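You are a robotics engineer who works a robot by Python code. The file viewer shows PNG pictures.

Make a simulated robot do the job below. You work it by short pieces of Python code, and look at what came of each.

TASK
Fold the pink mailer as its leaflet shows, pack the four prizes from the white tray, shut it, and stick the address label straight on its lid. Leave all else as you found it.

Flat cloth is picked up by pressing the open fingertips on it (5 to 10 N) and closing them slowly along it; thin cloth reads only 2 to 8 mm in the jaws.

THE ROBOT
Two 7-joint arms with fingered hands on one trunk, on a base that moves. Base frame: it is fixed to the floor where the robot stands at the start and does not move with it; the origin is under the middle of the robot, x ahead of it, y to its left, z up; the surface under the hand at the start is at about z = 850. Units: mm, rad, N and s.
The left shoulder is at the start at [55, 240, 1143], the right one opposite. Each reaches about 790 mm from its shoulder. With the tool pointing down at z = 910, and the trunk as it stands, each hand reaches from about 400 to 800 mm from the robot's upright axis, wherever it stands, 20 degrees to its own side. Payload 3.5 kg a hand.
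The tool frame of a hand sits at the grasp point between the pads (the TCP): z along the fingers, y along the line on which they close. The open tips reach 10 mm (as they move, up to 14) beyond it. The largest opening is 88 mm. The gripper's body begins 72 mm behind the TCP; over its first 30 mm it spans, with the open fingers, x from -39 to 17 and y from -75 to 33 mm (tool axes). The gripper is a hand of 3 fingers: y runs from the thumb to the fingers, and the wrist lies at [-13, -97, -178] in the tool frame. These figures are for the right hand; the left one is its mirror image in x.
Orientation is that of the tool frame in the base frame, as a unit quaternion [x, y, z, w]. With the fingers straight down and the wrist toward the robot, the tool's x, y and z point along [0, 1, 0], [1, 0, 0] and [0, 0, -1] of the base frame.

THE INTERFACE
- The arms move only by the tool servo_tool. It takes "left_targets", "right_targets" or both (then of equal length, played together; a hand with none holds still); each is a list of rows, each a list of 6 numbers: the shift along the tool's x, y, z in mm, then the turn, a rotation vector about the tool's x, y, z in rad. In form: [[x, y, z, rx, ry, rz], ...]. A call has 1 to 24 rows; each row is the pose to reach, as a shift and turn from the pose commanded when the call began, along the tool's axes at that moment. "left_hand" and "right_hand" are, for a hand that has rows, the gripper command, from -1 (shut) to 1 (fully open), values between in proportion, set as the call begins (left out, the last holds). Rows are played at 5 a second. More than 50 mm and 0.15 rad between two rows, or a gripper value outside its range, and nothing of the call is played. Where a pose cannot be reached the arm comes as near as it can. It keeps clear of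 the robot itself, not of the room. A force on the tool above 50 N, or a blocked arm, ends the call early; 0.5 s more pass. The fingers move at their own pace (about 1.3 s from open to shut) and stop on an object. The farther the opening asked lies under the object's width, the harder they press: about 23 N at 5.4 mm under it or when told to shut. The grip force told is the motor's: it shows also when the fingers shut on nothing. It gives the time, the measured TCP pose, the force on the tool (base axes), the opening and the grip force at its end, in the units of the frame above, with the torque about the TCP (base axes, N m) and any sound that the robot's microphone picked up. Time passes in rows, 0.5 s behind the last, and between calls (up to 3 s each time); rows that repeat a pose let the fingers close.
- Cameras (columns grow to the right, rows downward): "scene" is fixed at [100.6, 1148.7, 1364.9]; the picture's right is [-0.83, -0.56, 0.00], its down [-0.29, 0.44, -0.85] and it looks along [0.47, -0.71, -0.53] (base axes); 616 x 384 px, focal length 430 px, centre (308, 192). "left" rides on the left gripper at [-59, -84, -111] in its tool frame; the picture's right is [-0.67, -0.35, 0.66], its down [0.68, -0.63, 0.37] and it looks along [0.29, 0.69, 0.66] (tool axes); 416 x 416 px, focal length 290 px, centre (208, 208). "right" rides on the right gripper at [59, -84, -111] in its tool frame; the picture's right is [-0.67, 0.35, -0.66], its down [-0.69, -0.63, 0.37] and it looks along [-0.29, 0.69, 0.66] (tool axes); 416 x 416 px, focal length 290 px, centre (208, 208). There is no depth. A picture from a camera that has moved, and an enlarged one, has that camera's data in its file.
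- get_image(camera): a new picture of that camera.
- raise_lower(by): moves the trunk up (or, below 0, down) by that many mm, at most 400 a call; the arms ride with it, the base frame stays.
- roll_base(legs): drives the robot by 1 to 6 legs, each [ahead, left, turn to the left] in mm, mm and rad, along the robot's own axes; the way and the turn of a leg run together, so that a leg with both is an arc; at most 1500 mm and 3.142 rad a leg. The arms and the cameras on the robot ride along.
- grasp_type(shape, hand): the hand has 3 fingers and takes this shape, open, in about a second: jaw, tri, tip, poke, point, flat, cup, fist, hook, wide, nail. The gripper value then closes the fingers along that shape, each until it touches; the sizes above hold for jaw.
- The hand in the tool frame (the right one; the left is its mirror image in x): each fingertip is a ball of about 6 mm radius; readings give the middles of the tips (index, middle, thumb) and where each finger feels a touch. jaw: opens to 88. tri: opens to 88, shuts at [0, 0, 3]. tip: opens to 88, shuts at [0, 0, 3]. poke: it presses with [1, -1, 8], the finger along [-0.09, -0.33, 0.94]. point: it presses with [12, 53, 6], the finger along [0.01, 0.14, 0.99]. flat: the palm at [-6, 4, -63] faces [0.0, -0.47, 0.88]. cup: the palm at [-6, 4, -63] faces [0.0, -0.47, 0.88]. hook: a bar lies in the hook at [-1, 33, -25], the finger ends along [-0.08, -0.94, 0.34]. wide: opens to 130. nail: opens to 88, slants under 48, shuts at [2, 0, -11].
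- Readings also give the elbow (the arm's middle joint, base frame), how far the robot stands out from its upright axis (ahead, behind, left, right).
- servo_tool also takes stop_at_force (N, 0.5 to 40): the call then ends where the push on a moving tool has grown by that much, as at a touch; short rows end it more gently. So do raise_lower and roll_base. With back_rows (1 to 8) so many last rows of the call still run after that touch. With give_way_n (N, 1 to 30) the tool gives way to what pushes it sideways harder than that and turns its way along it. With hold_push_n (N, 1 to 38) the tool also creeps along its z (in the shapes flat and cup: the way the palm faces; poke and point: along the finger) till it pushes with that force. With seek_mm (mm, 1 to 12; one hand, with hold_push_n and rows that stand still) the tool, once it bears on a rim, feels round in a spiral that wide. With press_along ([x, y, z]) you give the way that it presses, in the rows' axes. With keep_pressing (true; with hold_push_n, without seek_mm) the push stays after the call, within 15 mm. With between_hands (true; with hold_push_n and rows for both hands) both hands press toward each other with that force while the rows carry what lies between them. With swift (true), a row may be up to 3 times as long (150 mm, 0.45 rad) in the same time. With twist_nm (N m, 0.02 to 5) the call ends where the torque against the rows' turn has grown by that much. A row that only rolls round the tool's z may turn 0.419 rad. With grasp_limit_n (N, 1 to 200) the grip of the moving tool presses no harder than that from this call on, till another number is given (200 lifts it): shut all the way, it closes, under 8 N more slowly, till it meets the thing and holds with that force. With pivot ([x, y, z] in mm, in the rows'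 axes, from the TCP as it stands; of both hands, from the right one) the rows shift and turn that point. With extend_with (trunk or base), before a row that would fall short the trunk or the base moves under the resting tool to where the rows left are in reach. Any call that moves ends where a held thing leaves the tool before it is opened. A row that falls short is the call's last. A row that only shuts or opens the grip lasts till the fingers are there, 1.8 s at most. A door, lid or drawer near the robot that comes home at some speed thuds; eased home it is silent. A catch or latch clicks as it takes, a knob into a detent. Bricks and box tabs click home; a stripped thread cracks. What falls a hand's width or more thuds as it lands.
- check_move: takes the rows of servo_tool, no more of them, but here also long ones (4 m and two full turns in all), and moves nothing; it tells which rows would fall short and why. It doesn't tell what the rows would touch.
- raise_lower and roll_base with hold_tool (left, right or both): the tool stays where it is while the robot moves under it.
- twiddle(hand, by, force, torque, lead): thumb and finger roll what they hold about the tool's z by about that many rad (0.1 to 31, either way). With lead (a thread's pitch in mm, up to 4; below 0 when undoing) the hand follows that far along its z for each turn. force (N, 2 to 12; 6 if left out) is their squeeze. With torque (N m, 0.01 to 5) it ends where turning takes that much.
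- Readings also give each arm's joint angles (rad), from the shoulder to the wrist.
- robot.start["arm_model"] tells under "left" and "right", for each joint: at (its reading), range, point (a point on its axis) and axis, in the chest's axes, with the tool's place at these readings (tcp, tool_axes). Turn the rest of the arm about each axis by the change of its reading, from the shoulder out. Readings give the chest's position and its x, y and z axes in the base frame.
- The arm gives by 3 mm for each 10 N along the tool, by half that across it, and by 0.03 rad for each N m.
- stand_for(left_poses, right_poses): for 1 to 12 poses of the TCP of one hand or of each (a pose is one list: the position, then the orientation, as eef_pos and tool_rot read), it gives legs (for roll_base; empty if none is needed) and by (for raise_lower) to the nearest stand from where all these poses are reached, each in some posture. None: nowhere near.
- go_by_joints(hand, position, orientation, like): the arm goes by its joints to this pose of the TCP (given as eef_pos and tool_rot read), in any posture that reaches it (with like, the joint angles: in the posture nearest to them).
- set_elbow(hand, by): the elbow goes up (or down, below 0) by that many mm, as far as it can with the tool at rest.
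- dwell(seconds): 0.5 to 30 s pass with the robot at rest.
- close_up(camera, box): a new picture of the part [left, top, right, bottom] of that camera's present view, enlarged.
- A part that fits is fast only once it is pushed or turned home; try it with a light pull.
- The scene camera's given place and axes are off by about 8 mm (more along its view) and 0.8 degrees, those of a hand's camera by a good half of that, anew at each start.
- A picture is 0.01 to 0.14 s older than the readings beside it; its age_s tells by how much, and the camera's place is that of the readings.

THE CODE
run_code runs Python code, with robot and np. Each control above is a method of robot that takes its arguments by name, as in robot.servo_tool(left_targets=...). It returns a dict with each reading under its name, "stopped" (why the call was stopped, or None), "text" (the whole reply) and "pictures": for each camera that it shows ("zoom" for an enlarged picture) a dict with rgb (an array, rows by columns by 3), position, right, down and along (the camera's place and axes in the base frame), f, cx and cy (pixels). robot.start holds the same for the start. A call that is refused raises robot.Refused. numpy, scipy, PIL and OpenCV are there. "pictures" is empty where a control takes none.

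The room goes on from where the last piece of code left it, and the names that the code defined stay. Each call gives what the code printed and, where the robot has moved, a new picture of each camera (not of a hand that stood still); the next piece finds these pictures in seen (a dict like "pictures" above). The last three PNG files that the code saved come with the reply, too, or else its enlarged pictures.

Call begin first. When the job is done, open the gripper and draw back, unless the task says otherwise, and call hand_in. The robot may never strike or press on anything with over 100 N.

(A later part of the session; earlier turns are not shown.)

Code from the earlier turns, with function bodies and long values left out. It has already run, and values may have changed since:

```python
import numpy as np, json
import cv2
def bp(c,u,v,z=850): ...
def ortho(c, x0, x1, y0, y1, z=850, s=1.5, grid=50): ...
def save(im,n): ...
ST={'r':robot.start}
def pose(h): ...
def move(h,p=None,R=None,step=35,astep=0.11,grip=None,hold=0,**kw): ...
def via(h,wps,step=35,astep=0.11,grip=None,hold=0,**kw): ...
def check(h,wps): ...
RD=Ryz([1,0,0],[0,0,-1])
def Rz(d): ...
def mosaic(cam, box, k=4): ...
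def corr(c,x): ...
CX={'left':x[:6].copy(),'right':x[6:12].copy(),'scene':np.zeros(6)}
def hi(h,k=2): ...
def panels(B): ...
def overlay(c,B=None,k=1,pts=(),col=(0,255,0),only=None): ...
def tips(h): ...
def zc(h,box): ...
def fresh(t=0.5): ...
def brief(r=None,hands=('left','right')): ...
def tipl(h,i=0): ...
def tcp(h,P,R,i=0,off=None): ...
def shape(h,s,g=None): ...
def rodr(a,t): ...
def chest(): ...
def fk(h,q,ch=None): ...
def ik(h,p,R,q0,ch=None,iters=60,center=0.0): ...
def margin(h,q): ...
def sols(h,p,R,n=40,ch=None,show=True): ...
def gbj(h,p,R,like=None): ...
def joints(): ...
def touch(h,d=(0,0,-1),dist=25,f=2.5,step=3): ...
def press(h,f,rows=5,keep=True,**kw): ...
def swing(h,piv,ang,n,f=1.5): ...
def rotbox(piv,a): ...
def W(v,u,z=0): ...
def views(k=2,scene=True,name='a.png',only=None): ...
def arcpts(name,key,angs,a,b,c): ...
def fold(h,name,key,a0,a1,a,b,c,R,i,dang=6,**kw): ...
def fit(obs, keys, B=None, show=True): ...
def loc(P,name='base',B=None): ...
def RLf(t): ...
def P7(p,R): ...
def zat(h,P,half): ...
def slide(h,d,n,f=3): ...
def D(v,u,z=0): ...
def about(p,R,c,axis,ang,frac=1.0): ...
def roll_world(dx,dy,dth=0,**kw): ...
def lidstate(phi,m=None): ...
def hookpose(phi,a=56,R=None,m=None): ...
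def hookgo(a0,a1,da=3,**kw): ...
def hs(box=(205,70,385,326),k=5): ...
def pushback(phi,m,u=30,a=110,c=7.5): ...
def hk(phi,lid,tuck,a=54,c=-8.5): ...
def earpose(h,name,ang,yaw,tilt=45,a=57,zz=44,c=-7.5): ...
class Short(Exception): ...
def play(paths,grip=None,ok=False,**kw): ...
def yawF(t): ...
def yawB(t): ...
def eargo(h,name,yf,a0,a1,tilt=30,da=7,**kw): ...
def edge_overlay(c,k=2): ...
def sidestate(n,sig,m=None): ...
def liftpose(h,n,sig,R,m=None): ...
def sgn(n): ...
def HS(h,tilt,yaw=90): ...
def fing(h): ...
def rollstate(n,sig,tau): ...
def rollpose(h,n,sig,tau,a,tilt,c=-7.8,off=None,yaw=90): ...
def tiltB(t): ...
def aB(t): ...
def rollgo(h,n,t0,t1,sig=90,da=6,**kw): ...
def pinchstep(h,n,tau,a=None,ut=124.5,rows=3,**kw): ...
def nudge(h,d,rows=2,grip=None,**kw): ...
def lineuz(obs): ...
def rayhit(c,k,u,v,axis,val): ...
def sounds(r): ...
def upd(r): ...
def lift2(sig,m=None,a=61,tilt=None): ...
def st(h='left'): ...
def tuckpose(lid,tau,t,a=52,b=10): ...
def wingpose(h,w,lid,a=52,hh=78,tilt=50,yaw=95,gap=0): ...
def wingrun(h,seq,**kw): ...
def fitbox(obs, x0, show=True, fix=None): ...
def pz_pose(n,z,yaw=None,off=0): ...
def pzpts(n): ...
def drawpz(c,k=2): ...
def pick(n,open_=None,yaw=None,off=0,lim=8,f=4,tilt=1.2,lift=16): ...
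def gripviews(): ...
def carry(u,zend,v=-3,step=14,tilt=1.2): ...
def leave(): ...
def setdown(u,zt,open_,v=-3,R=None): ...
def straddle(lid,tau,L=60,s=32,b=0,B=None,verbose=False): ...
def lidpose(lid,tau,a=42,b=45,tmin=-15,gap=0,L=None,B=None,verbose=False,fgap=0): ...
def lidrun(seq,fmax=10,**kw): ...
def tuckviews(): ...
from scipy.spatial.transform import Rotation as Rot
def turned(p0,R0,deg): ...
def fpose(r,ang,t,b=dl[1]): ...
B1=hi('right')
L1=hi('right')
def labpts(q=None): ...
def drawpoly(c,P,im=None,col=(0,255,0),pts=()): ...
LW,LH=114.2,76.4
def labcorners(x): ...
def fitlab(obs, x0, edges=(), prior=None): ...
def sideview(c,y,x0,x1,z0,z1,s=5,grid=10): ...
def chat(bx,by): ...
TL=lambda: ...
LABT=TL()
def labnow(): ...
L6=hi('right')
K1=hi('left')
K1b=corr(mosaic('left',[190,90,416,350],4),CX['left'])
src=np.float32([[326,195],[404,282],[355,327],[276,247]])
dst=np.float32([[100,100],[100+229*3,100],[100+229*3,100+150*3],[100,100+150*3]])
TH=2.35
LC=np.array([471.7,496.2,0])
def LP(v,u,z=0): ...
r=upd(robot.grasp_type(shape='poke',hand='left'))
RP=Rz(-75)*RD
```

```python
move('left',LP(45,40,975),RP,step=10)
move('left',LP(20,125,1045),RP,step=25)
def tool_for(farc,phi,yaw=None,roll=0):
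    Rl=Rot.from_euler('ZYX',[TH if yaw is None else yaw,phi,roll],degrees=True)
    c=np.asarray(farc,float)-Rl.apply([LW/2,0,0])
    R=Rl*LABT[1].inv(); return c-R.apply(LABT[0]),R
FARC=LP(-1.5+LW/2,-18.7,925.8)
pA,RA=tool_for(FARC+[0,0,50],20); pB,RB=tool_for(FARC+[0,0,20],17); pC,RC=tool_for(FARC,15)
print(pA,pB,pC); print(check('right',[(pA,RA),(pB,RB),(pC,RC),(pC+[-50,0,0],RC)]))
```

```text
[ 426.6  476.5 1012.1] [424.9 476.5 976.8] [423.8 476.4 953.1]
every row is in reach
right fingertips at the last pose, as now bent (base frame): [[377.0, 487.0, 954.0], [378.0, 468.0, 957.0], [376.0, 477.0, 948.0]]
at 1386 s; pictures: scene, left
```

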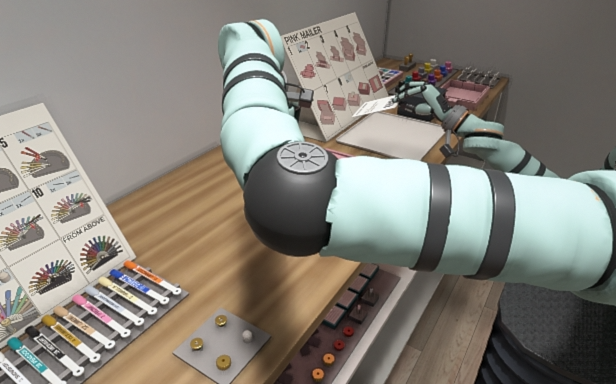

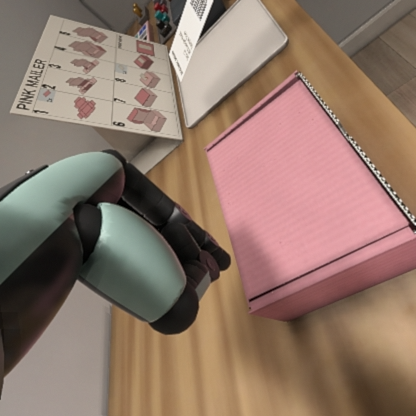

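```python
via('right',[(pA,RA)],step=15,astep=0.05)
move('right',pB,RB,step=5,stop_at_force=4,ok=True)
fresh(0.5); brief(); joints()
K2=corr(mosaic('left',[190,50,416,330],4),CX['left']); L7=hi('right')
Xn=labnow(); print(Xn,labcorners(Xn))
save(drawpoly(K2,labcorners(Xn)),'a.png'); save(drawpoly(L7,labcorners(Xn)),'b.png')
```

```text
t=1393.1 stopped=None
 left: p=[484.5, 624.2, 1045.0] y=[0.26, -0.97, 0.0] z=[0.0, 0.0, -1.0] F=[-0.21, 0.0, -0.2] gap=0.1 gf=0.1 touch=None
 right: p=[427.9, 477.5, 977.7] y=[0.15, -0.0, 0.99] z=[0.99, 0.05, -0.15] F=[0.1, 0.02, -0.14] gap=0.1 gf=14.9 touch=[[5.4, -1.6, 3.7], [-9.8, 0.2, 2.8], [-0.7, -0.9, 3.3]]
left [1.569, 0.93, -1.089, 1.44, -1.627, 1.36, 2.262] elbow [261.9, 910.2, 1183.9]
right [0.307, 0.244, -0.716, 1.929, -1.436, -0.922, 1.887] elbow [52.6, 244.2, 851.1]
[476.6 478.6 963.6   2.4  16.8   0.1] [[529.6 519.1 947.2]
 [532.8 442.7 947.1]
 [423.5 438.2 980. ]
 [420.4 514.5 980.2]]
at 1393 s; pictures: scene, right, a.png, b.png
```

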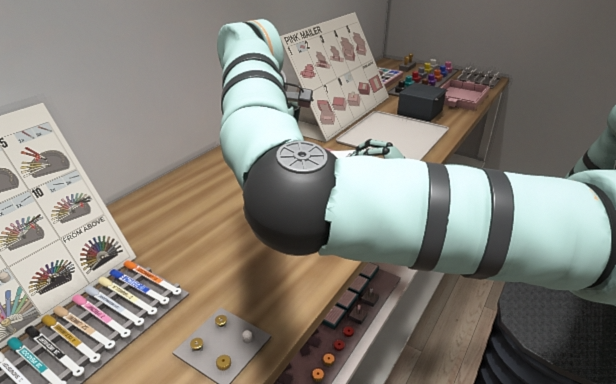

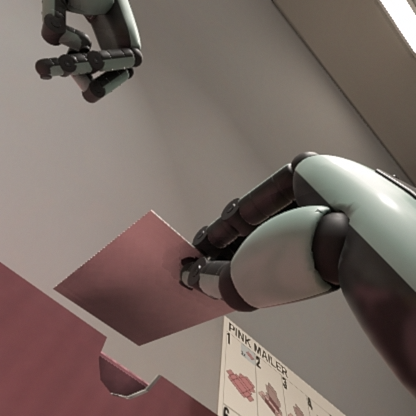

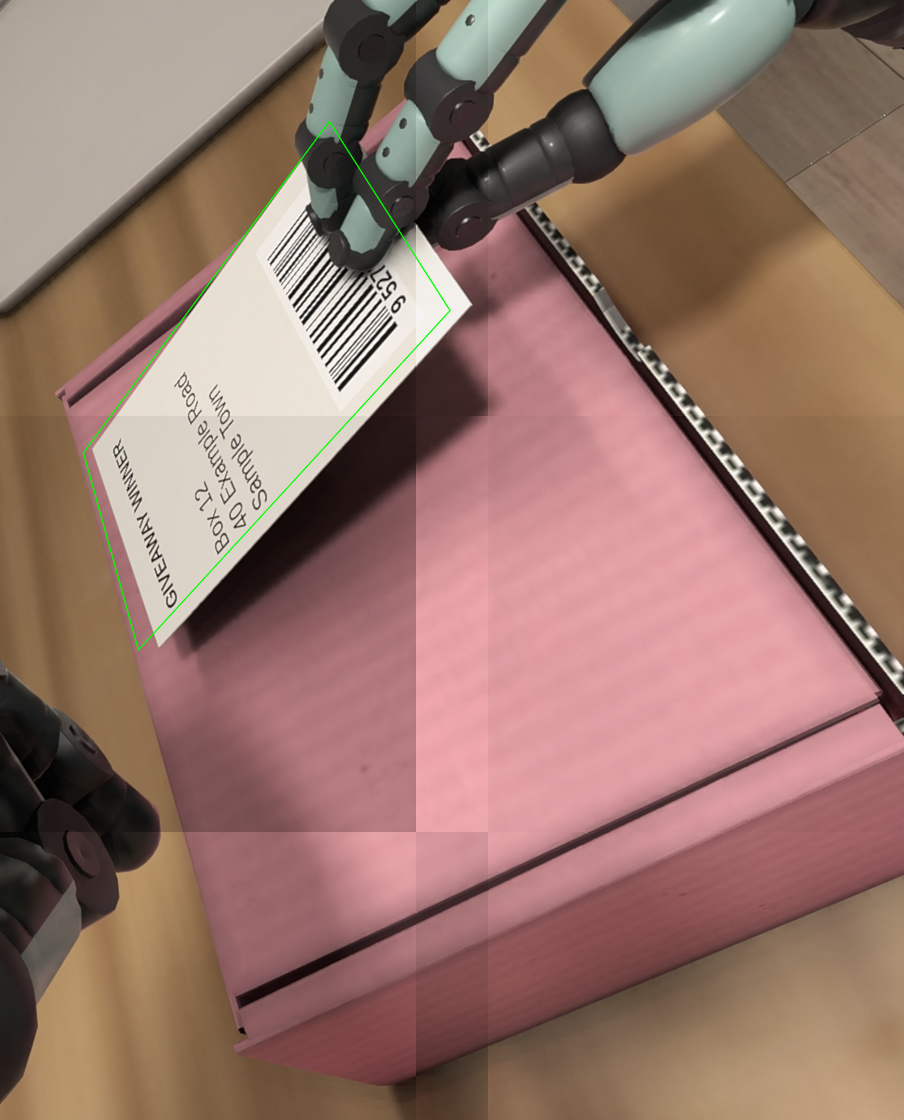

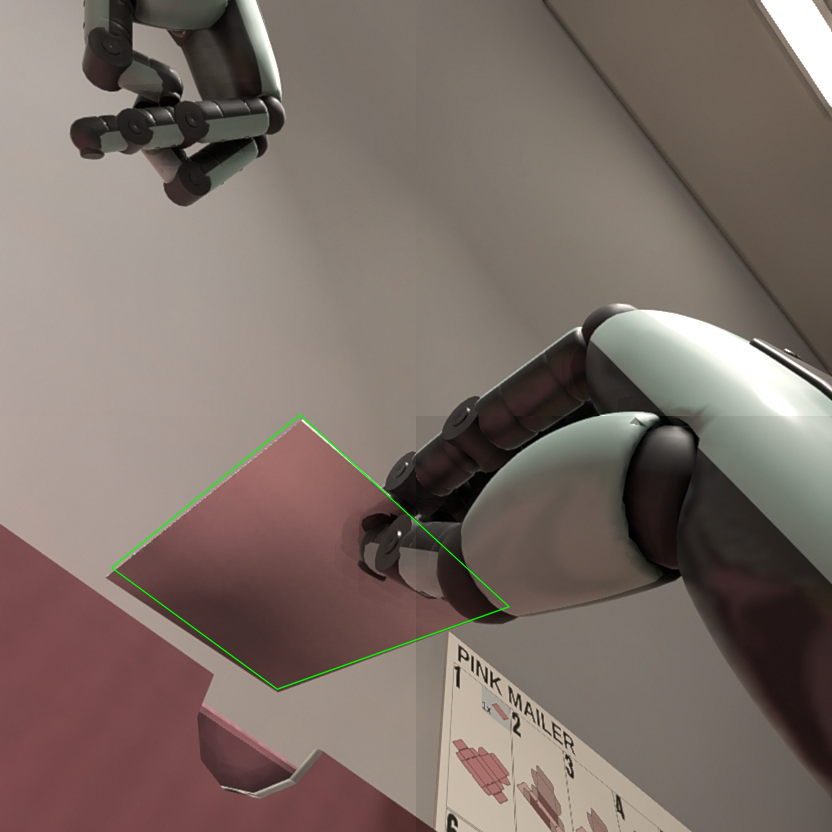

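```python
oK=[(K2,1,(92,448)),(K2,0,(159,647)),(K2,3,(472,304))]; eK=[(K2,1,2,(300,163)),(K2,3,2,(416,226))]
oL=[(L7,3,(302,419)),(L7,0,(106,577)),(L7,1,(278,691))]; eL=[(L7,1,2,(470,625))]
XK=fitlab(oK,Xn,eK); XL=fitlab(oL,Xn,eL); X=fitlab(oK+oL,Xn,eK+eL)
print(labcorners(X))
# box in K2
for n,px,z in [('back R',(64,396),926),('back L',(241,1030),926),('lid FL',(876,694),921),('rim a',(535,212),925),('rim b',(895,683),925),('wall L back',(235,1049),926.5),('wall L front',(903,750),926.5)]:
    P=bp(K2,*px,z=z); print(n,P,Rz(-TH).apply(P-LC))
print(tips('right'),ST['r']['right_fingertips'])
```

```text
[473.2 478.2 962.    2.6  17.3  -2.3] res [-0.   0.1  0.  -0.  -0.1  0.1 -0.   0.1]
[473.1 478.3 961.7   2.7  17.2  -2.2] res [ 0.   0.3 -0.2 -0.4  0.3  0.3 -0.2]
[473.3 478.2 961.8   2.7  17.2  -2.2] res [ 0.   0.2  0.   0.  -0.1  0.1  0.1  0.3 -0.1 -0.3  0.4  0.3  0.1  0.1 -0.3]
[[525.5 518.9 943.5]
 [530.  442.7 946.3]
 [421.  437.5 980.2]
 [416.6 513.7 977.4]]
back R [548.4 387.5 926. ] [  72.2 -111.8  926. ]
back L [538.9 612.6 926. ] [ 71.9 113.5 926. ]
lid FL [395.3 598.5 921. ] [-72.1 105.3 921. ]
rim a [397.2 447.9 925. ] [-76.4 -45.2 925. ]
rim b [392.  599.6 925. ] [-75.4 106.6 925. ]
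wall L back [541.3 616.2 926.5] [ 74.4 117.1 926.5]
wall L front [396.9 611.6 926.5] [-70.  118.4 926.5]
[[431.2 483.3 980.2]
 [432.6 468.6 981.4]
 [428.7 478.1 973.3]] [[5.7, 3.0, 3.2], [-9.1, 4.4, 3.6], [0.5, -4.2, 1.5]]
at 1393 s; pictures: none, as the robot has not moved
```

```python
LABT=TL()
pB,RB=tool_for(FARC+[0,0,4],16.5)
move('right',pB,RB,step=4,astep=0.02,hold=2)
fresh(0.5); brief(hands=['right'])
K2=corr(mosaic('left',[190,50,416,258],4),CX['left']); L7=hi('right')
Xn=labnow(); print(Xn,labcorners(Xn))
TGT=np.array([LP(-1.5+a*LW/2,-18.7+b*LH/2,923.4+a*2) for a,b in [(1,1),(1,-1),(-1,-1),(-1,1)]])
save(drawpoly(K2,TGT,drawpoly(K2,labcorners(Xn)),col=(0,0,255)),'a.png'); save(drawpoly(L7,labcorners(Xn)),'b.png')
print(TGT)
```

```text
t=1395.2 stopped=None
 right: p=[424.1, 477.3, 961.7] y=[0.14, -0.04, 0.99] z=[0.99, 0.03, -0.14] F=[-0.04, -0.3, -0.08] gap=0.1 gf=15.0 touch=[[5.3, -0.4, 3.0], [-9.8, 0.0, 3.0], [-0.5, -0.7, 2.5]]
[469.6 477.7 946.1   2.2  16.8  -0.1] [[522.7 517.9 929.6]
 [525.7 441.6 929.7]
 [416.4 437.4 962.7]
 [413.5 513.8 962.6]]
[[526.5 518.  925.4]
 [529.6 441.6 925.4]
 [415.5 436.9 921.4]
 [412.3 513.3 921.4]]
at 1395 s; pictures: scene, right, a.png, b.png
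```

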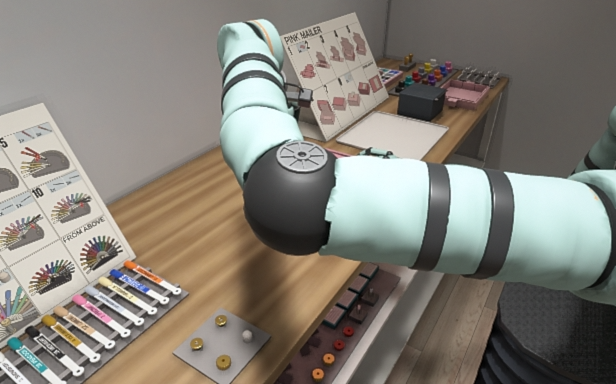

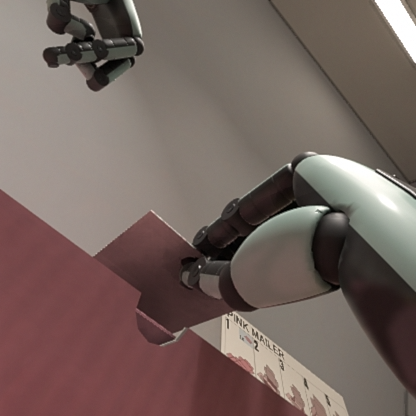

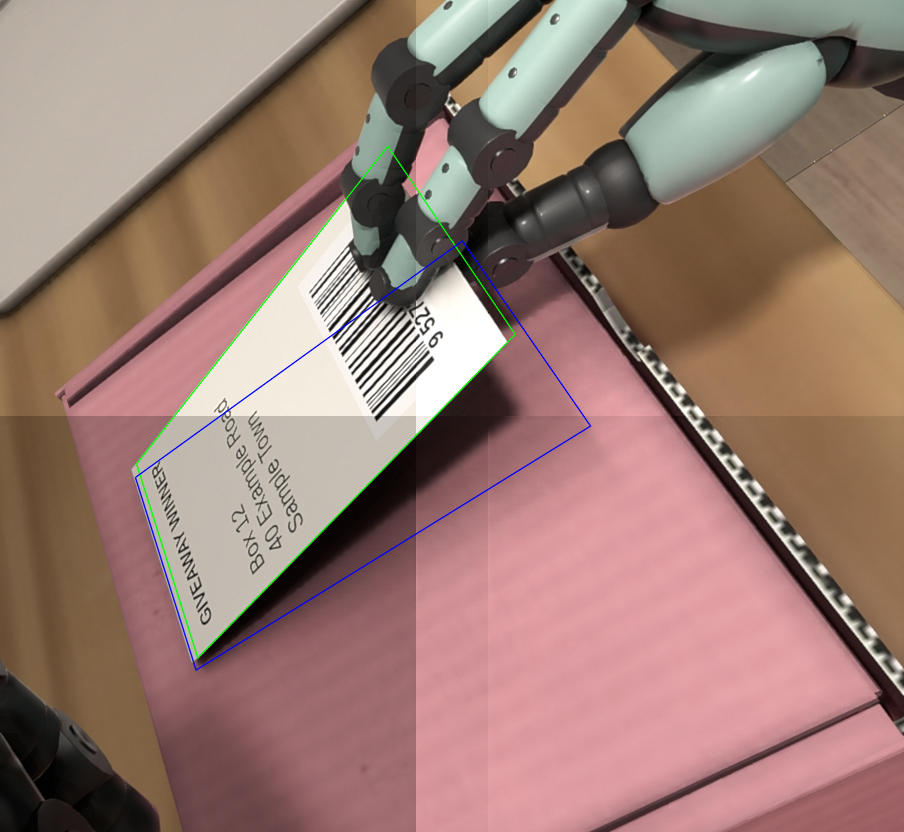

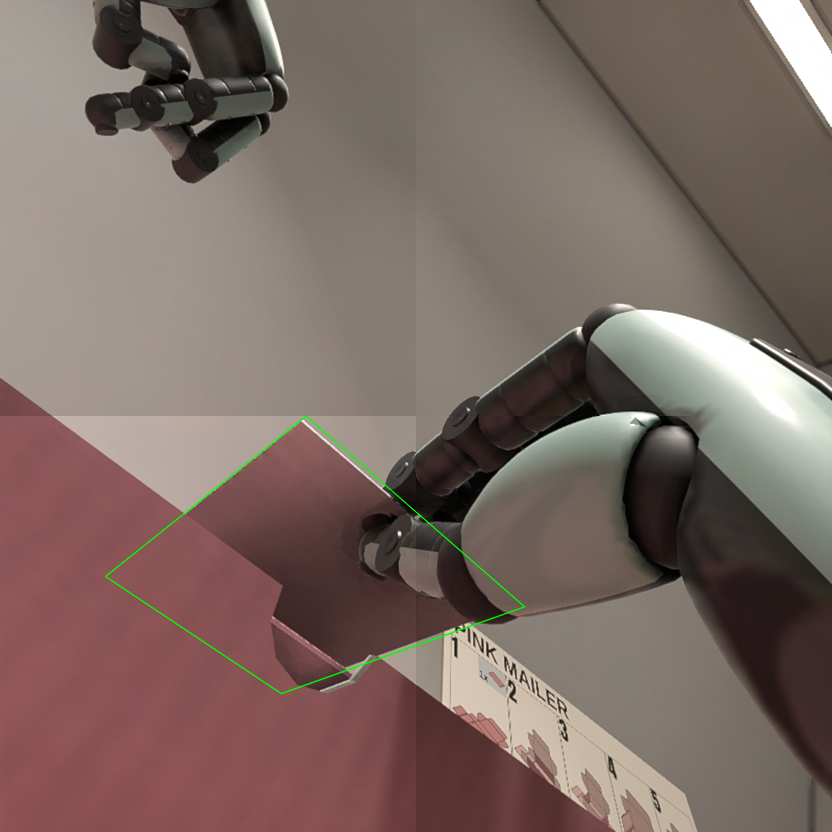

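```python
oK=[(K2,1,(131,469)),(K2,0,(193,661)),(K2,3,(506,340))]; eK=[(K2,1,2,(343,197)),(K2,3,2,(457,268))]
X=fitlab(oK+[(L7,3,(302,420))],Xn,eK+[(L7,1,2,(440,632)),(L7,0,3,(185,514))])
C=labcorners(X); print(C, 'far centre',C[:2].mean(0), 'target',FARC)
LABT=TL()
pC,RC=tool_for(FARC+[0,0,-1],15.5)
print(pose('right')[0],pC)
r=move('right',pC,RC,step=1.5,astep=0.01,hold=2,stop_at_force=3,ok=True)
fresh(0.5); brief(hands=['right'])
K2=corr(mosaic('left',[190,50,416,258],4),CX['left']); L7=hi('right')
Xn=labnow(); print(Xn,labcorners(Xn))
save(drawpoly(K2,TGT,drawpoly(K2,labcorners(Xn)),col=(0,0,255)),'a.png'); save(drawpoly(L7,labcorners(Xn)),'b.png')
```

```text
[471.8 477.7 946.2   2.2  17.1  -0.7] res [-0.2 -0.3  0.1  0.4  0.   0.1  0.  -0.2 -0.2 -0.   0.5 -0.3]
[[524.7 518.  929. ]
 [528.  441.7 929.9]
 [418.9 437.4 963.5]
 [415.6 513.7 962.6]] far centre [526.3 479.8 929.5] target [528.  479.8 925.8]
[424.1 477.3 961.7] [425.  477.  954.2]
t=1397.5 stopped=None
 right: p=[425.8, 476.5, 952.3] y=[0.11, -0.05, 0.99] z=[0.99, 0.04, -0.11] F=[-0.06, -0.02, -0.03] gap=0.1 gf=15.5 touch=[[4.6, -0.7, 3.7], [-9.9, -0.5, 3.4], [0.1, -1.5, 2.8]]
[474.  477.2 938.4   2.5  15.2  -0.1] [[527.3 517.8 923.3]
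 [530.7 441.5 923.5]
 [420.6 436.6 953.5]
 [417.2 512.9 953.3]]
at 1398 s; pictures: scene, right, a.png, b.png
```

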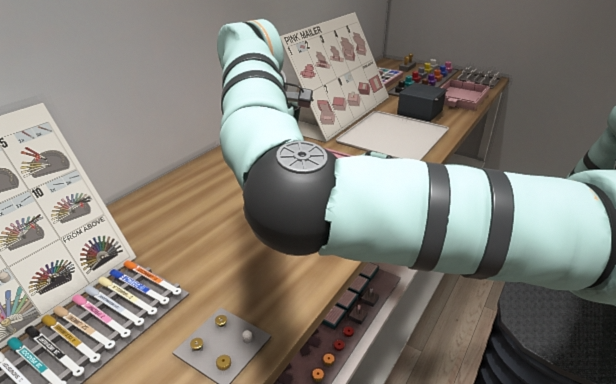

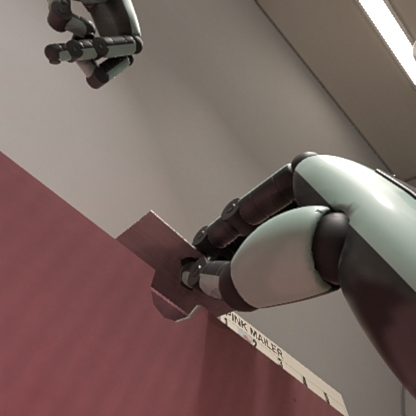

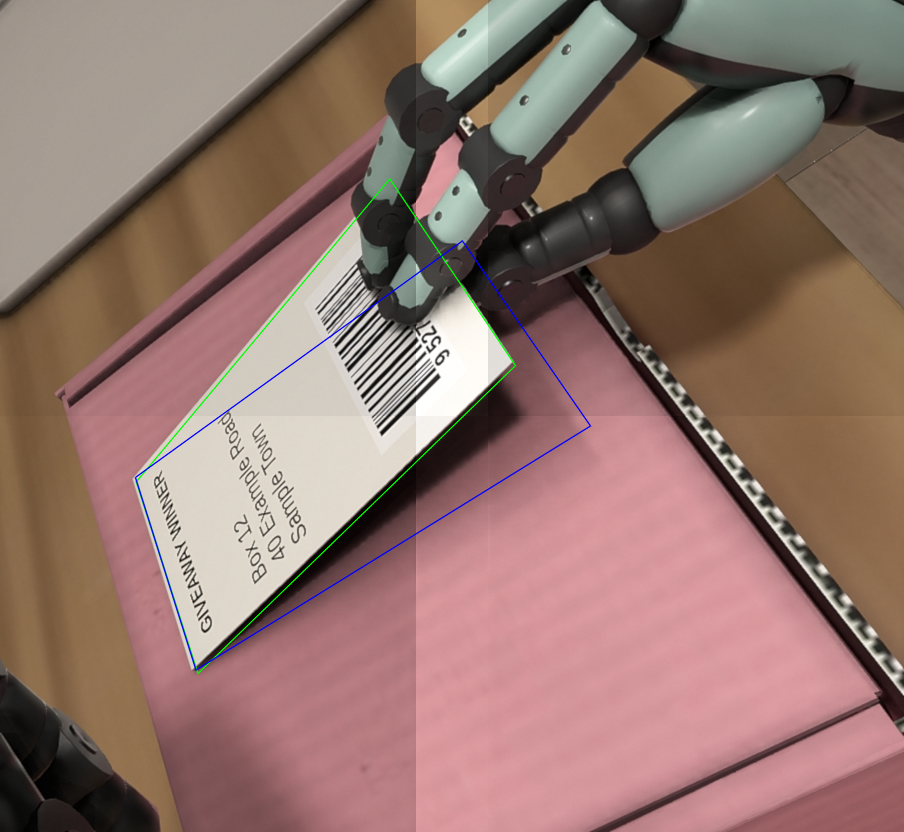

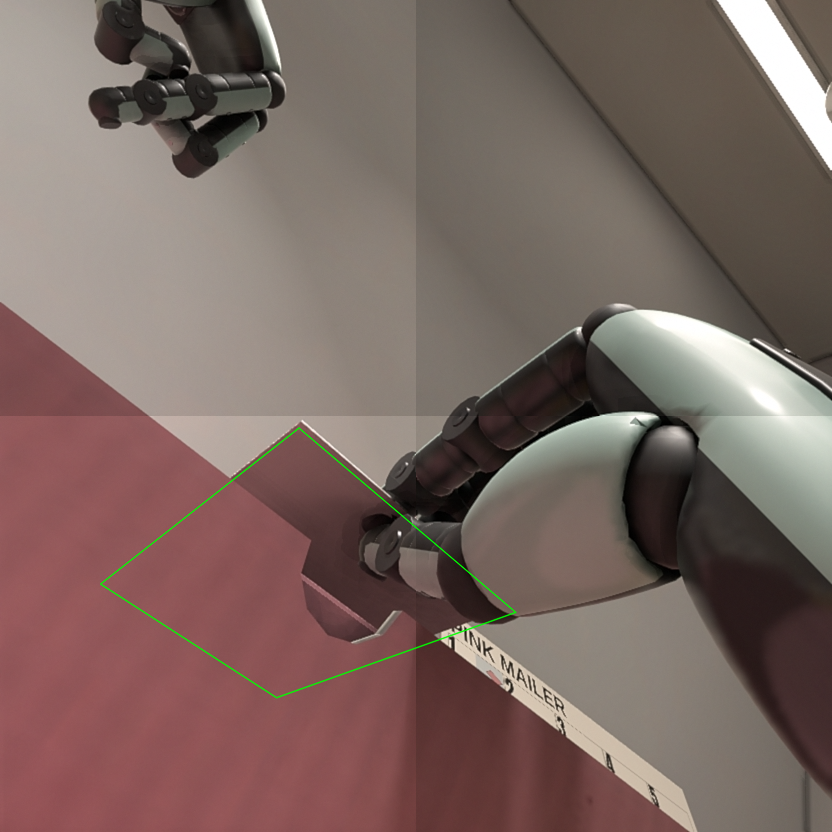

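```python
oK=[(K2,1,(133,480)),(K2,0,(193,670)),(K2,3,(514,364))]; eK=[(K2,1,2,(350,218)),(K2,3,2,(462,290))]
X=fitlab(oK+[(L7,3,(302,420))],Xn,eK+[(L7,0,3,(232,477))])
C=labcorners(X); print(C, 'far centre',C[:2].mean(0), 'target',FARC)
SP=FARC+Rz(TH).apply([-13,0,0])
off=RP.apply([-2.5,3.5,0])
move('left',[SP[0]-off[0]+5,SP[1]-off[1]+30,1000],RP,step=20)
move('left',[SP[0]-off[0],SP[1]-off[1],950],RP,step=8,hold=2)
fresh(0.5); brief(); print(tips('left')[0],SP)
K3=hi('left'); save(drawpoly(K3,TGT,drawpoly(K3,labcorners(X),pts=tips('left')[:1]),col=(0,0,255)),'a.png')
```

```text
[474.  477.5 940.4   2.3  15.2  -0.2] res [-0.1 -0.3  0.1  0.5 -0.4 -0.3 -0.1  0.2  0.2  0.3 -0.1]
[[527.4 517.9 925.3]
 [530.6 441.6 925.5]
 [420.5 437.1 955.5]
 [417.3 513.4 955.2]] far centre [529.  479.7 925.4] target [528.  479.8 925.8]
t=1402.1 stopped=None
 left: p=[516.1, 481.7, 947.8] y=[0.25, -0.97, 0.0] z=[0.0, 0.0, -1.0] F=[-0.26, 0.23, 0.29] gap=0.1 gf=0.0 touch=None
 right: p=[427.3, 476.0, 953.6] y=[0.11, -0.05, 0.99] z=[0.99, 0.04, -0.11] F=[0.09, -0.13, -0.59] gap=0.1 gf=15.2 touch=[[5.7, -1.2, 3.2], [-8.5, 0.4, 2.7], [-0.1, -1.3, 3.0]]
[514.1 481.6 944.4] [515.  479.3 925.8]
at 1402 s; pictures: scene, left, a.png
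```

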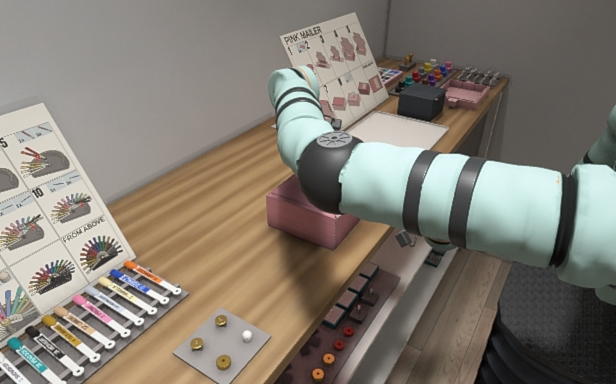

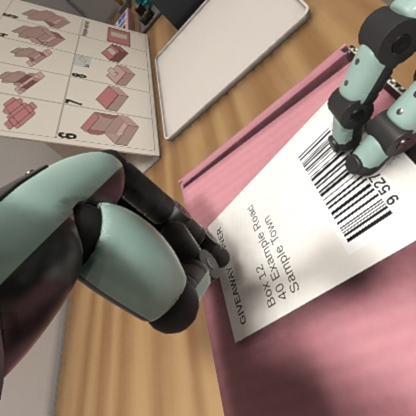

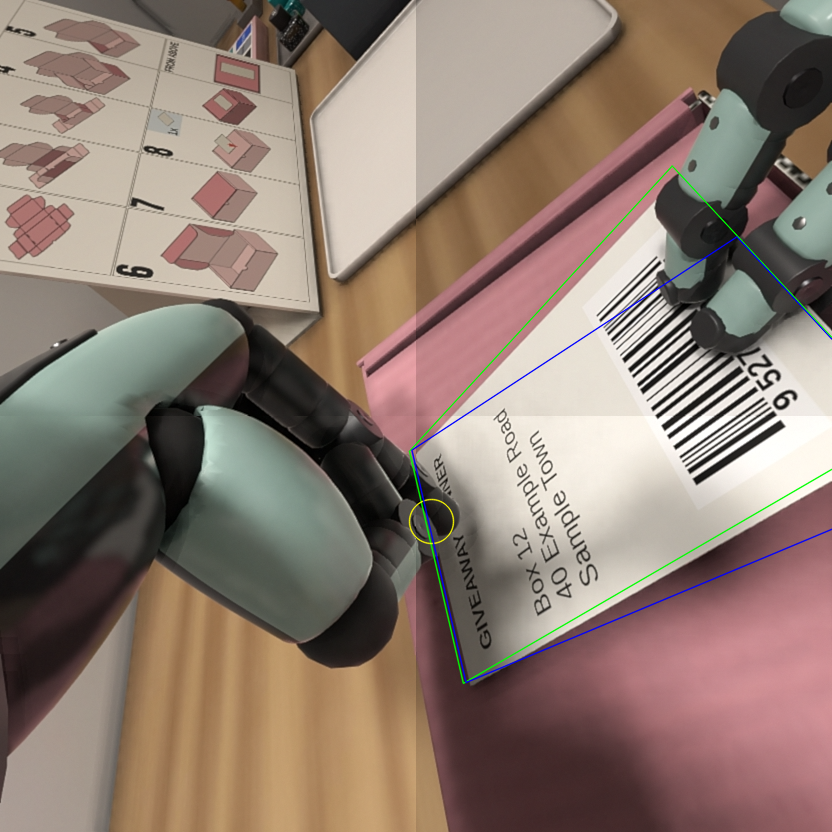

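```python
p,R=pose('left'); move('left',p+[2,-2,-4],RP,step=2)
touch('left',dist=12,f=2.5,step=1)
r=press('left',3,rows=5,keep=True,press_along=[0,0,1])
print(r['text'][:400])
fresh(0.6); brief(); print(tips('left')[0])
K3=hi('left'); save(drawpoly(K3,TGT,drawpoly(K3,labcorners(X),pts=tips('left')[:1]),col=(0,0,255)),'a.png')
```

```text
touch left [515.6 480.5 937.4] [-0.7, 1.0, 0.5] None
clock: 1406.8
left_eef_pos: [518.4, 480.7, 939.6]
left_tool_rot: [0.991, 0.131, 0.0, 0.001]
left_contact_force: [-0.6, 0.5, 3.6]
left_mean force: [0.22, 0.05, 2.85]
left_still pressing with: 3
left_moment: [-0.01, -0.01, 0.01]
left_finger_gap: 0.1
left_grip_force: 0.1
left_shape: poke
left_fingertips: [[-1.4, -1.1, 1.9], [7.9, -2.9, -39.5], [-4.9, -2.7, -33.7]]
left_touch: [[-3.3, 1.4, 9.4], -, -]
t=1407.4 stopped=None
 left: p=[518.7, 480.3, 939.5] y=[0.26, -0.97, -0.0] z=[-0.0, -0.0, -1.0] F=[-0.02, 0.3, 3.55] gap=0.1 gf=0.1 touch=[[-4.0, 3.3, 9.0], None, None]
 right: p=[427.2, 476.1, 953.7] y=[0.11, -0.05, 0.99] z=[0.99, 0.04, -0.11] F=[0.0, 0.07, -0.35] gap=0.1 gf=15.2 touch=[[5.8, -1.8, 3.5], [-10.2, 0.3, 3.3], [1.7, -0.6, 2.9]]
 left_still pressing with: 3
[517.5 479.4 937.3]
at 1407 s; pictures: scene, left, a.png
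```

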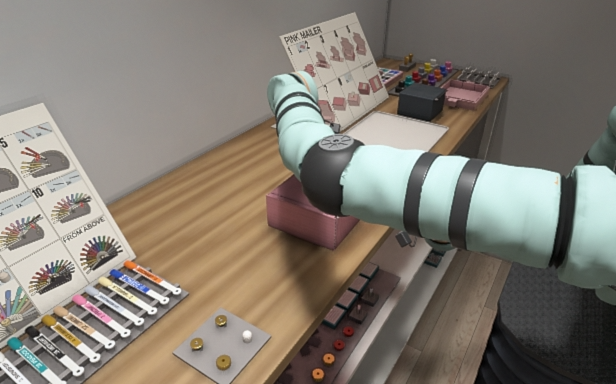

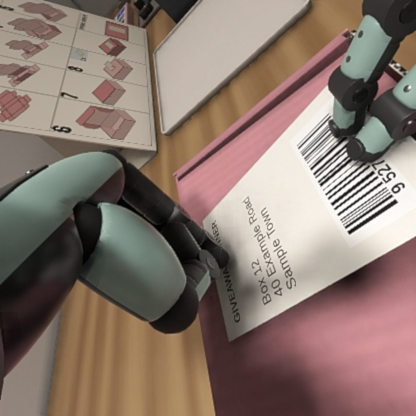

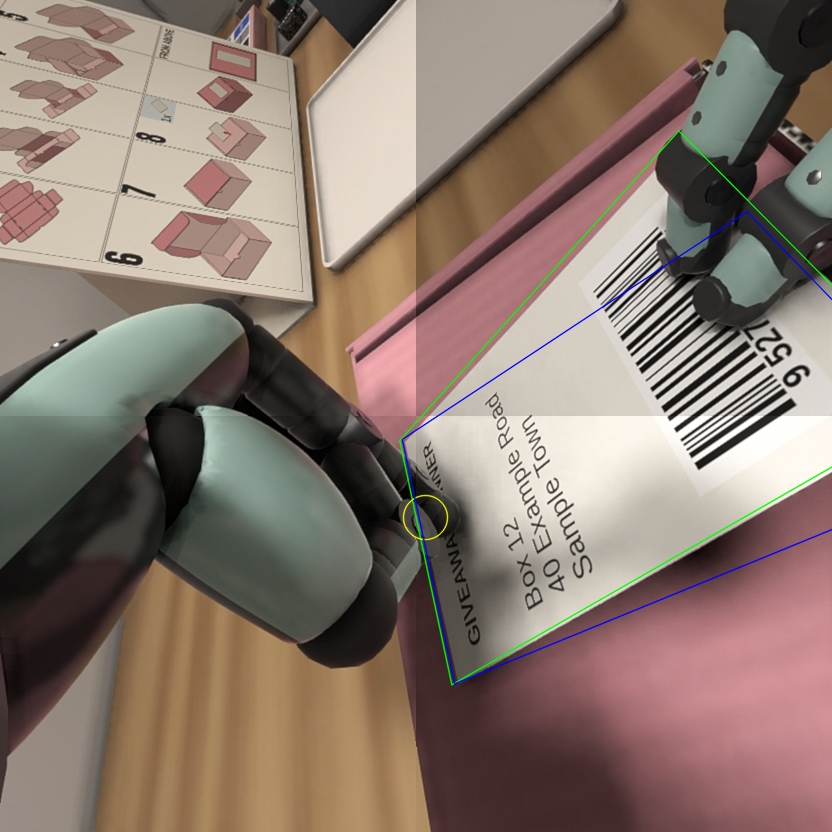

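```python
p,R=pose('right')
r=move('right',p,R,grip=6/44-1,hold=4,ok=True)
brief()
back=Rz(TH).apply([-1,0,0])
r=move('right',p+back*8,R,step=1,stop_at_force=4,ok=True)
brief()
K3=hi('left'); save(drawpoly(K3,TGT,drawpoly(K3,labcorners(X),pts=tips('left')[:1]),col=(0,0,255)),'a.png')
```

```text
t=1409.4 stopped=None
 left: p=[518.3, 479.9, 937.8] y=[0.26, -0.97, 0.0] z=[0.0, -0.0, -1.0] F=[0.23, 0.35, 2.76] gap=0.1 gf=0.0 touch=[[-3.3, 4.0, 8.3], None, None]
 right: p=[426.9, 476.1, 953.7] y=[0.11, -0.05, 0.99] z=[0.99, 0.04, -0.11] F=[-0.15, -0.1, -0.25] gap=4.9 gf=0.0 touch=[None, None, [0.3, -3.9, 2.6]]
 left_still pressing with: 3
t=1411.5 stopped=None
 left: p=[518.4, 479.7, 937.7] y=[0.26, -0.97, -0.0] z=[-0.0, -0.0, -1.0] F=[0.2, 0.7, 1.4] gap=0.1 gf=0.1 touch=[[-4.0, 6.1, 8.6], None, None]
 right: p=[419.1, 473.1, 952.5] y=[0.11, -0.05, 0.99] z=[0.99, 0.04, -0.11] F=[0.1, 0.4, -0.8] gap=4.1 gf=0.1 touch=None
 left_still pressing with: 3
at 1412 s; pictures: scene, right, a.png
```

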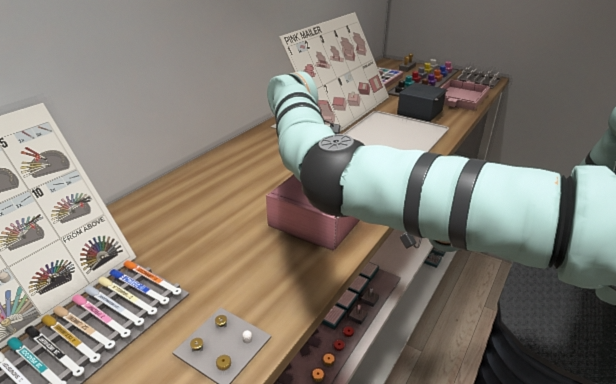

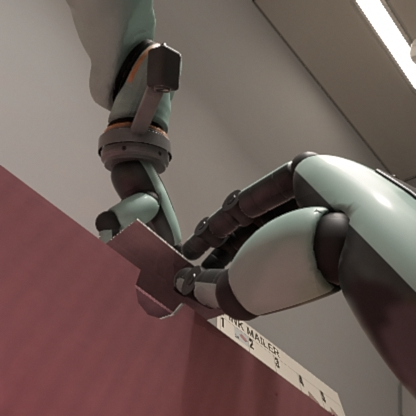

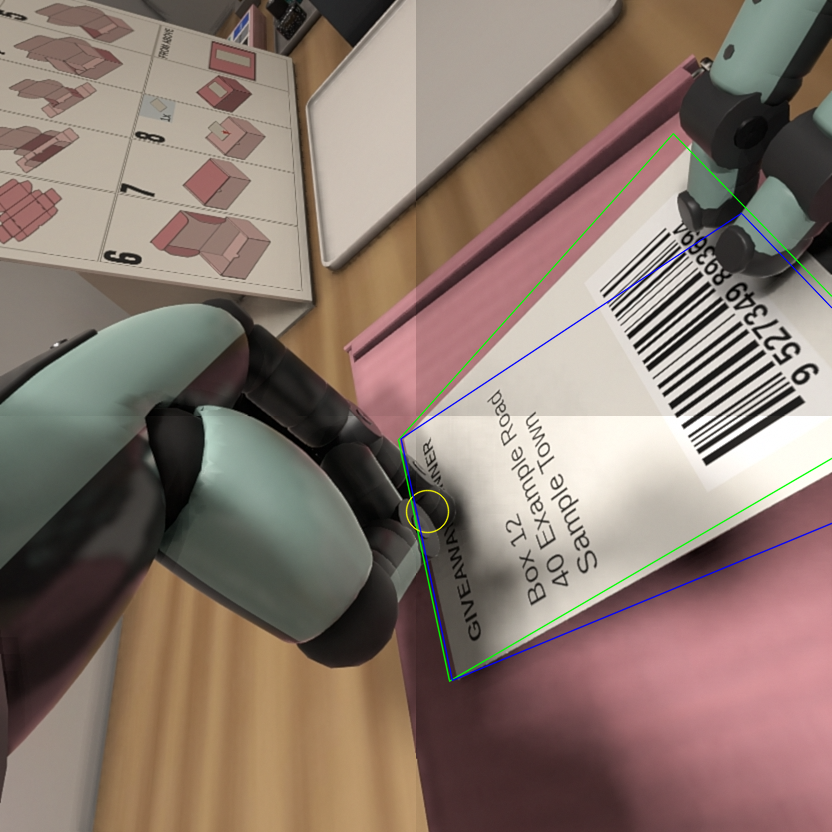

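```python
p,R=pose('right')
r=move('right',p+back*7+[0,0,-2],R,step=0.8,stop_at_force=4,ok=True)
brief()
r=move('right',p+back*16+[0,0,-3],R,step=0.8,stop_at_force=4,ok=True)
fresh(1.0); brief(); print([l for l in ST['r']['text'].split('\n') if 'sound' in l.lower()])
K3=hi('left'); save(drawpoly(K3,TGT,pts=tips('left')[:1],col=(0,0,255)),'a.png')
```

```text
t=1414.6 stopped=None
 left: p=[518.4, 479.1, 937.4] y=[0.26, -0.97, 0.0] z=[0.0, -0.0, -1.0] F=[-0.2, 0.0, 4.1] gap=0.1 gf=0.0 touch=[[-3.0, 5.9, 8.4], None, None]
 right: p=[413.0, 475.5, 950.9] y=[0.11, -0.05, 0.99] z=[0.99, 0.04, -0.11] F=[-0.6, 0.9, -0.5] gap=4.1 gf=0.1 touch=[None, None, [0.4, -3.1, 3.8]]
 left_still pressing with: 3
t=1418.6 stopped=None
 left: p=[518.8, 477.8, 933.8] y=[0.26, -0.97, -0.0] z=[-0.0, -0.0, -1.0] F=[0.95, -0.73, 2.61] gap=0.1 gf=0.0 touch=[[-4.0, 2.4, 8.0], None, None]
 right: p=[402.9, 471.8, 950.4] y=[0.11, -0.05, 0.99] z=[0.99, 0.04, -0.11] F=[0.02, 0.15, -0.04] gap=4.7 gf=0.1 touch=None
 left_still pressing with: 3
[]
at 1419 s; pictures: scene, right, left, a.png
```

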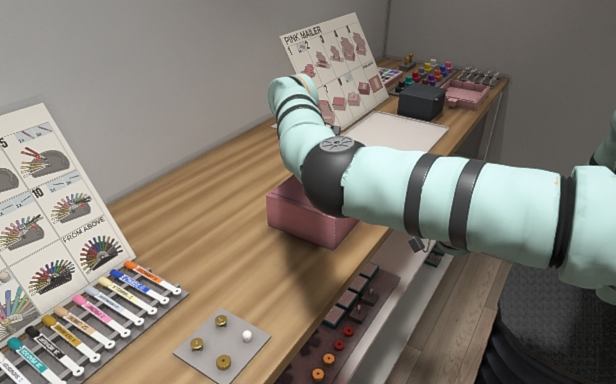

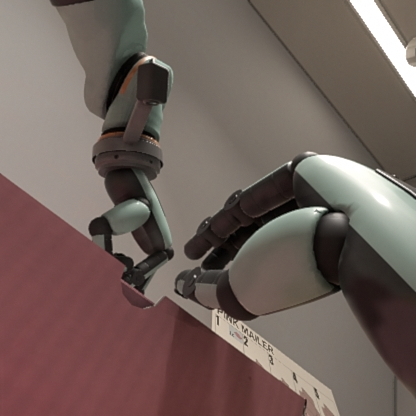

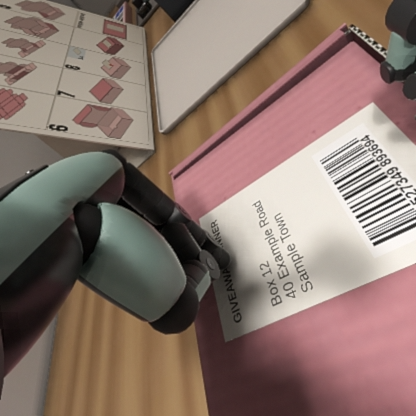

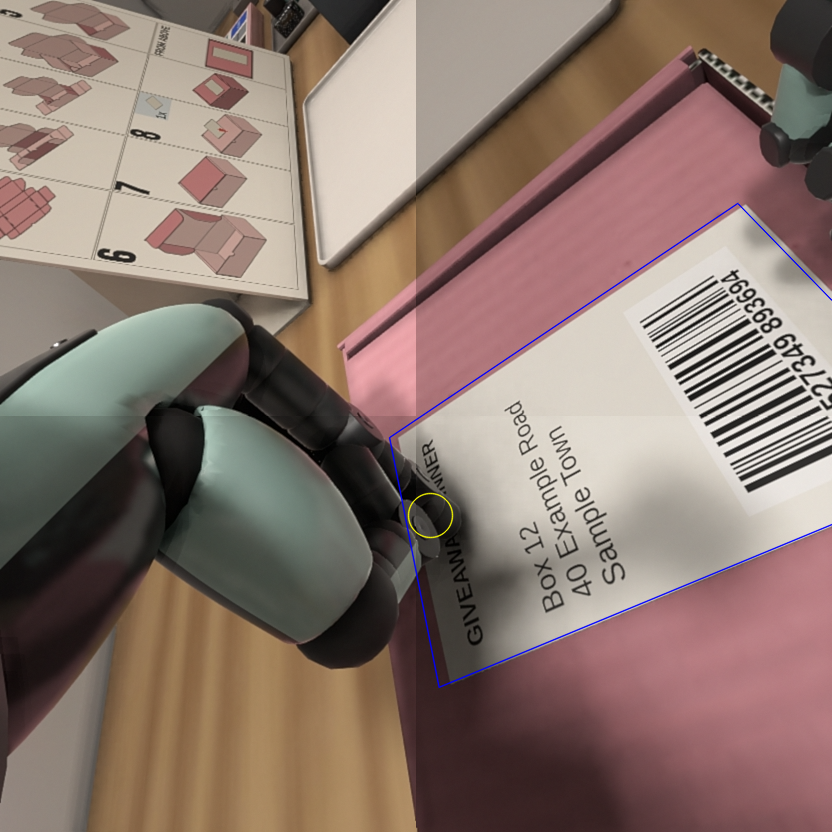

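```python
p,R=pose('right')
via('right',[(p+[-25,0,8],R),(p+[-45,-30,60],R*Rot.from_rotvec([0,0,0]))],step=12)
r=press('left',8,rows=10,keep=False,press_along=[0,0,1]); print(r['text'][:260])
p,R=pose('left'); move('left',p+[0,0,15],R,step=4)
move('left',LP(20,110,1030),RP,step=20)
fresh(0.5); brief()
K4=corr(mosaic('left',[170,30,416,330],4),CX['left'])
save(ortho(K4,380,570,360,640,z=923.5,s=5),'a.png')
```

```text
clock: 1423.3
left_eef_pos: [518.1, 480.6, 933.7]
left_tool_rot: [0.991, 0.132, 0.0, 0.001]
left_contact_force: [0.1, 2.8, 7.8]
left_mean force: [-0.28, 1.77, 7.5]
left_moment: [-0.03, 0.02, 0.01]
left_finger_gap: 0.1
left_grip_force: 0.1
left_shape: poke
left
t=1427.3 stopped=None
 left: p=[485.7, 606.0, 1031.5] y=[0.26, -0.97, -0.0] z=[-0.0, -0.0, -1.0] F=[-0.13, -0.24, 0.14] gap=0.1 gf=0.0 touch=None
 right: p=[357.4, 442.1, 1009.6] y=[0.11, -0.05, 0.99] z=[0.99, 0.04, -0.11] F=[0.24, -0.03, -0.15] gap=4.7 gf=0.1 touch=None
at 1427 s; pictures: scene, right, left, a.png
```

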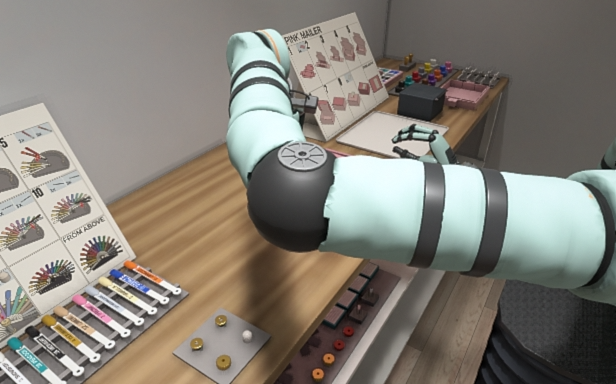

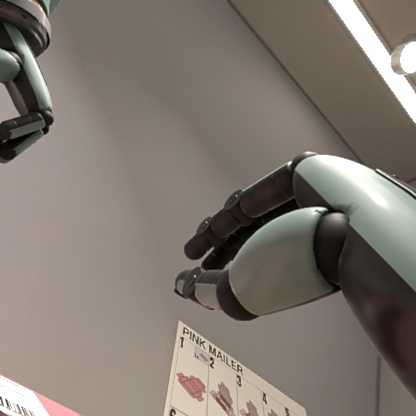

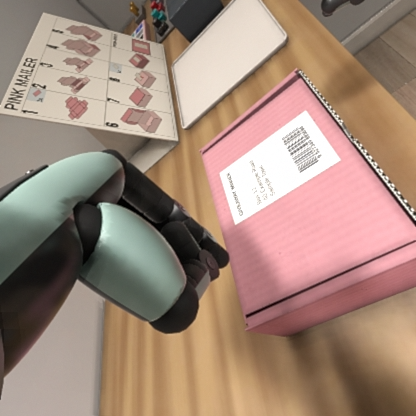

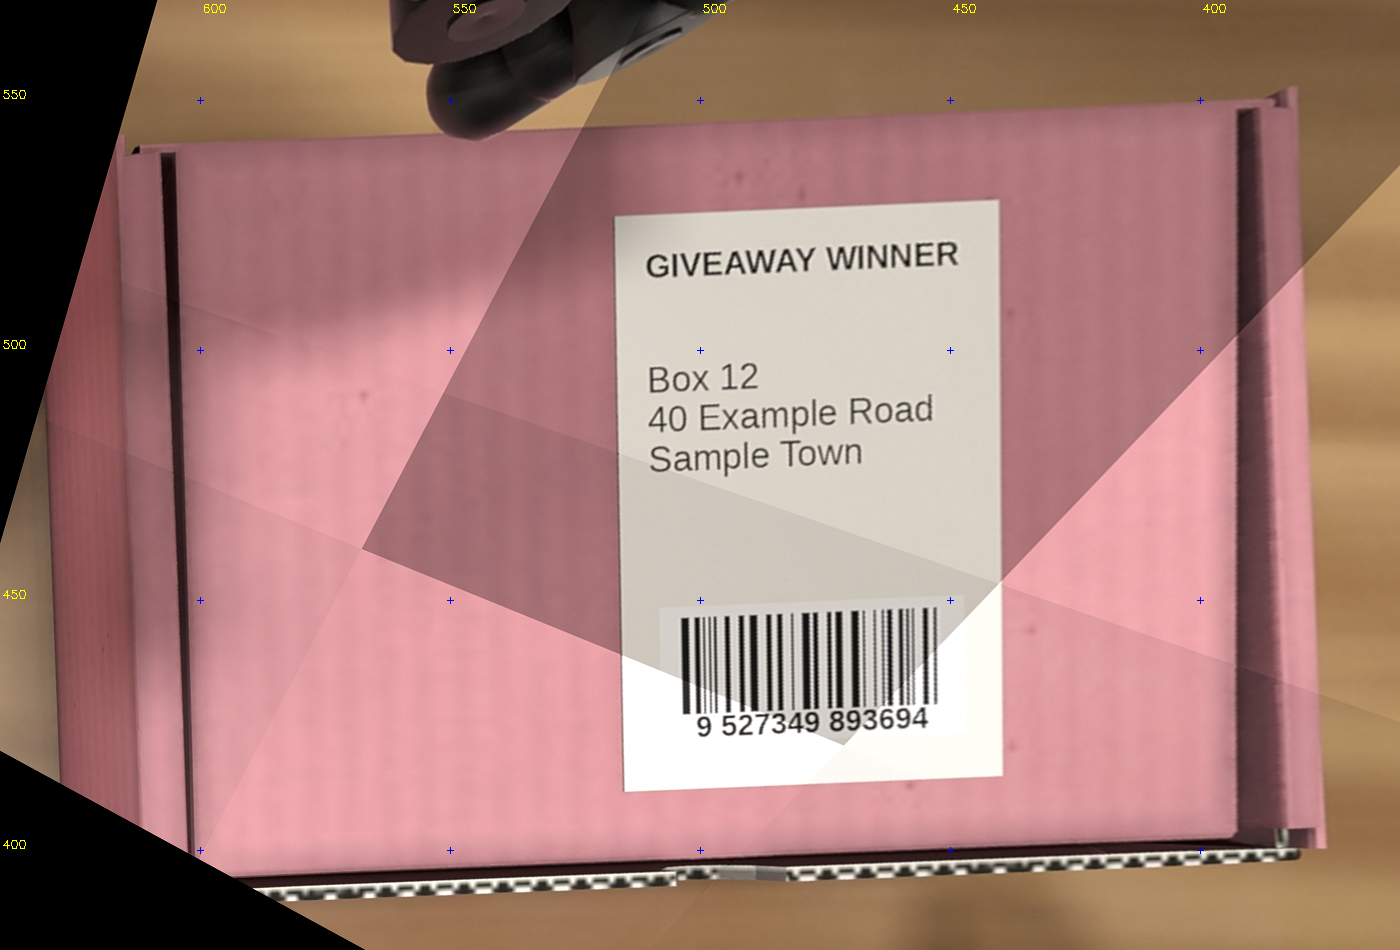

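```python
spots=[(0,0,6),(42,24,6),(42,-24,6),(-42,-24,4),(-42,24,4),(-20,0,5)]
for i,(a,b,f) in enumerate(spots):
    P=LP(-1.5+a,-18.7+b); zl=923.4+a*2/57
    tgt=np.array([P[0]-off[0],P[1]-off[1],zl+9.3])
    move('left',tgt+[0,0,14],RP,step=18)
    move('left',tgt+[0,0,5],RP,step=4)
    touch('left',dist=9,f=2.5,step=1.5)
    r=press('left',f,rows=8,keep=False,press_along=[0,0,1])
    print((a,b,f),r['left_eef_pos'],r.get('left_mean force'),[l for l in r['text'].split('\n') if 'sound' in l.lower() or 'heard' in l.lower()])
    p,R=pose('left'); move('left',p+[0,0,15],R,step=5)
move('left',LP(20,110,1030),RP,step=20)
fresh(0.5); brief()
K5=corr(mosaic('left',[170,30,416,330],4),CX['left'])
save(ortho(K5,380,570,360,640,z=923.5,s=5),'a.png')
```

```text
touch left [470.2 481.5 930.8] [-0.3, 1.1, -0.1] None
(0, 0, 6) [471.3, 482.7, 932.8] [-0.18, -0.06, 5.74] []
  touch left [510.  506.9 932.3] [-0.2, 0.2, 0.7] None
(42, 24, 6) [511.3, 507.6, 934.8] [1.25, -0.1, 5.61] []
  touch left [512.8 456.  932.3] [0.3, 0.0, 1.0] [[-3.7, 3.8, 9.9], None, None]
(42, -24, 6) [514.5, 457.8, 931.0] [0.52, -1.13, 3.32] []
  touch left [429.9 455.3 929. ] [-0.2, -0.3, 0.4] [[-4.9, 3.7, 9.2], None, None]
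(-42, -24, 4) [431.2, 456.1, 932.5] [0.31, 0.76, 3.38] []
  touch left [426.4 502.8 930.3] [-0.1, 0.3, 1.7] [[-3.8, 3.1, 9.4], None, None]
(-42, 24, 4) [428.5, 504.9, 930.1] [0.21, -0.11, 2.64] []
  touch left [451.5 480.9 931.2] [0.2, 0.2, 0.5] [[-4.0, 1.9, 8.8], None, None]
(-20, 0, 5) [453.5, 481.1, 932.5] [0.38, -1.0, 4.19] []
t=1474.8 stopped=None
 left: p=[487.1, 605.1, 1028.6] y=[0.26, -0.97, 0.0] z=[0.01, 0.0, -1.0] F=[-0.1, -0.34, 0.38] gap=0.1 gf=0.1 touch=None
 right: p=[357.8, 442.7, 1011.5] y=[0.11, -0.05, 0.99] z=[0.99, 0.04, -0.11] F=[-0.05, -0.12, 0.28] gap=4.7 gf=0.0 touch=None
at 1475 s; pictures: scene, a.png
```

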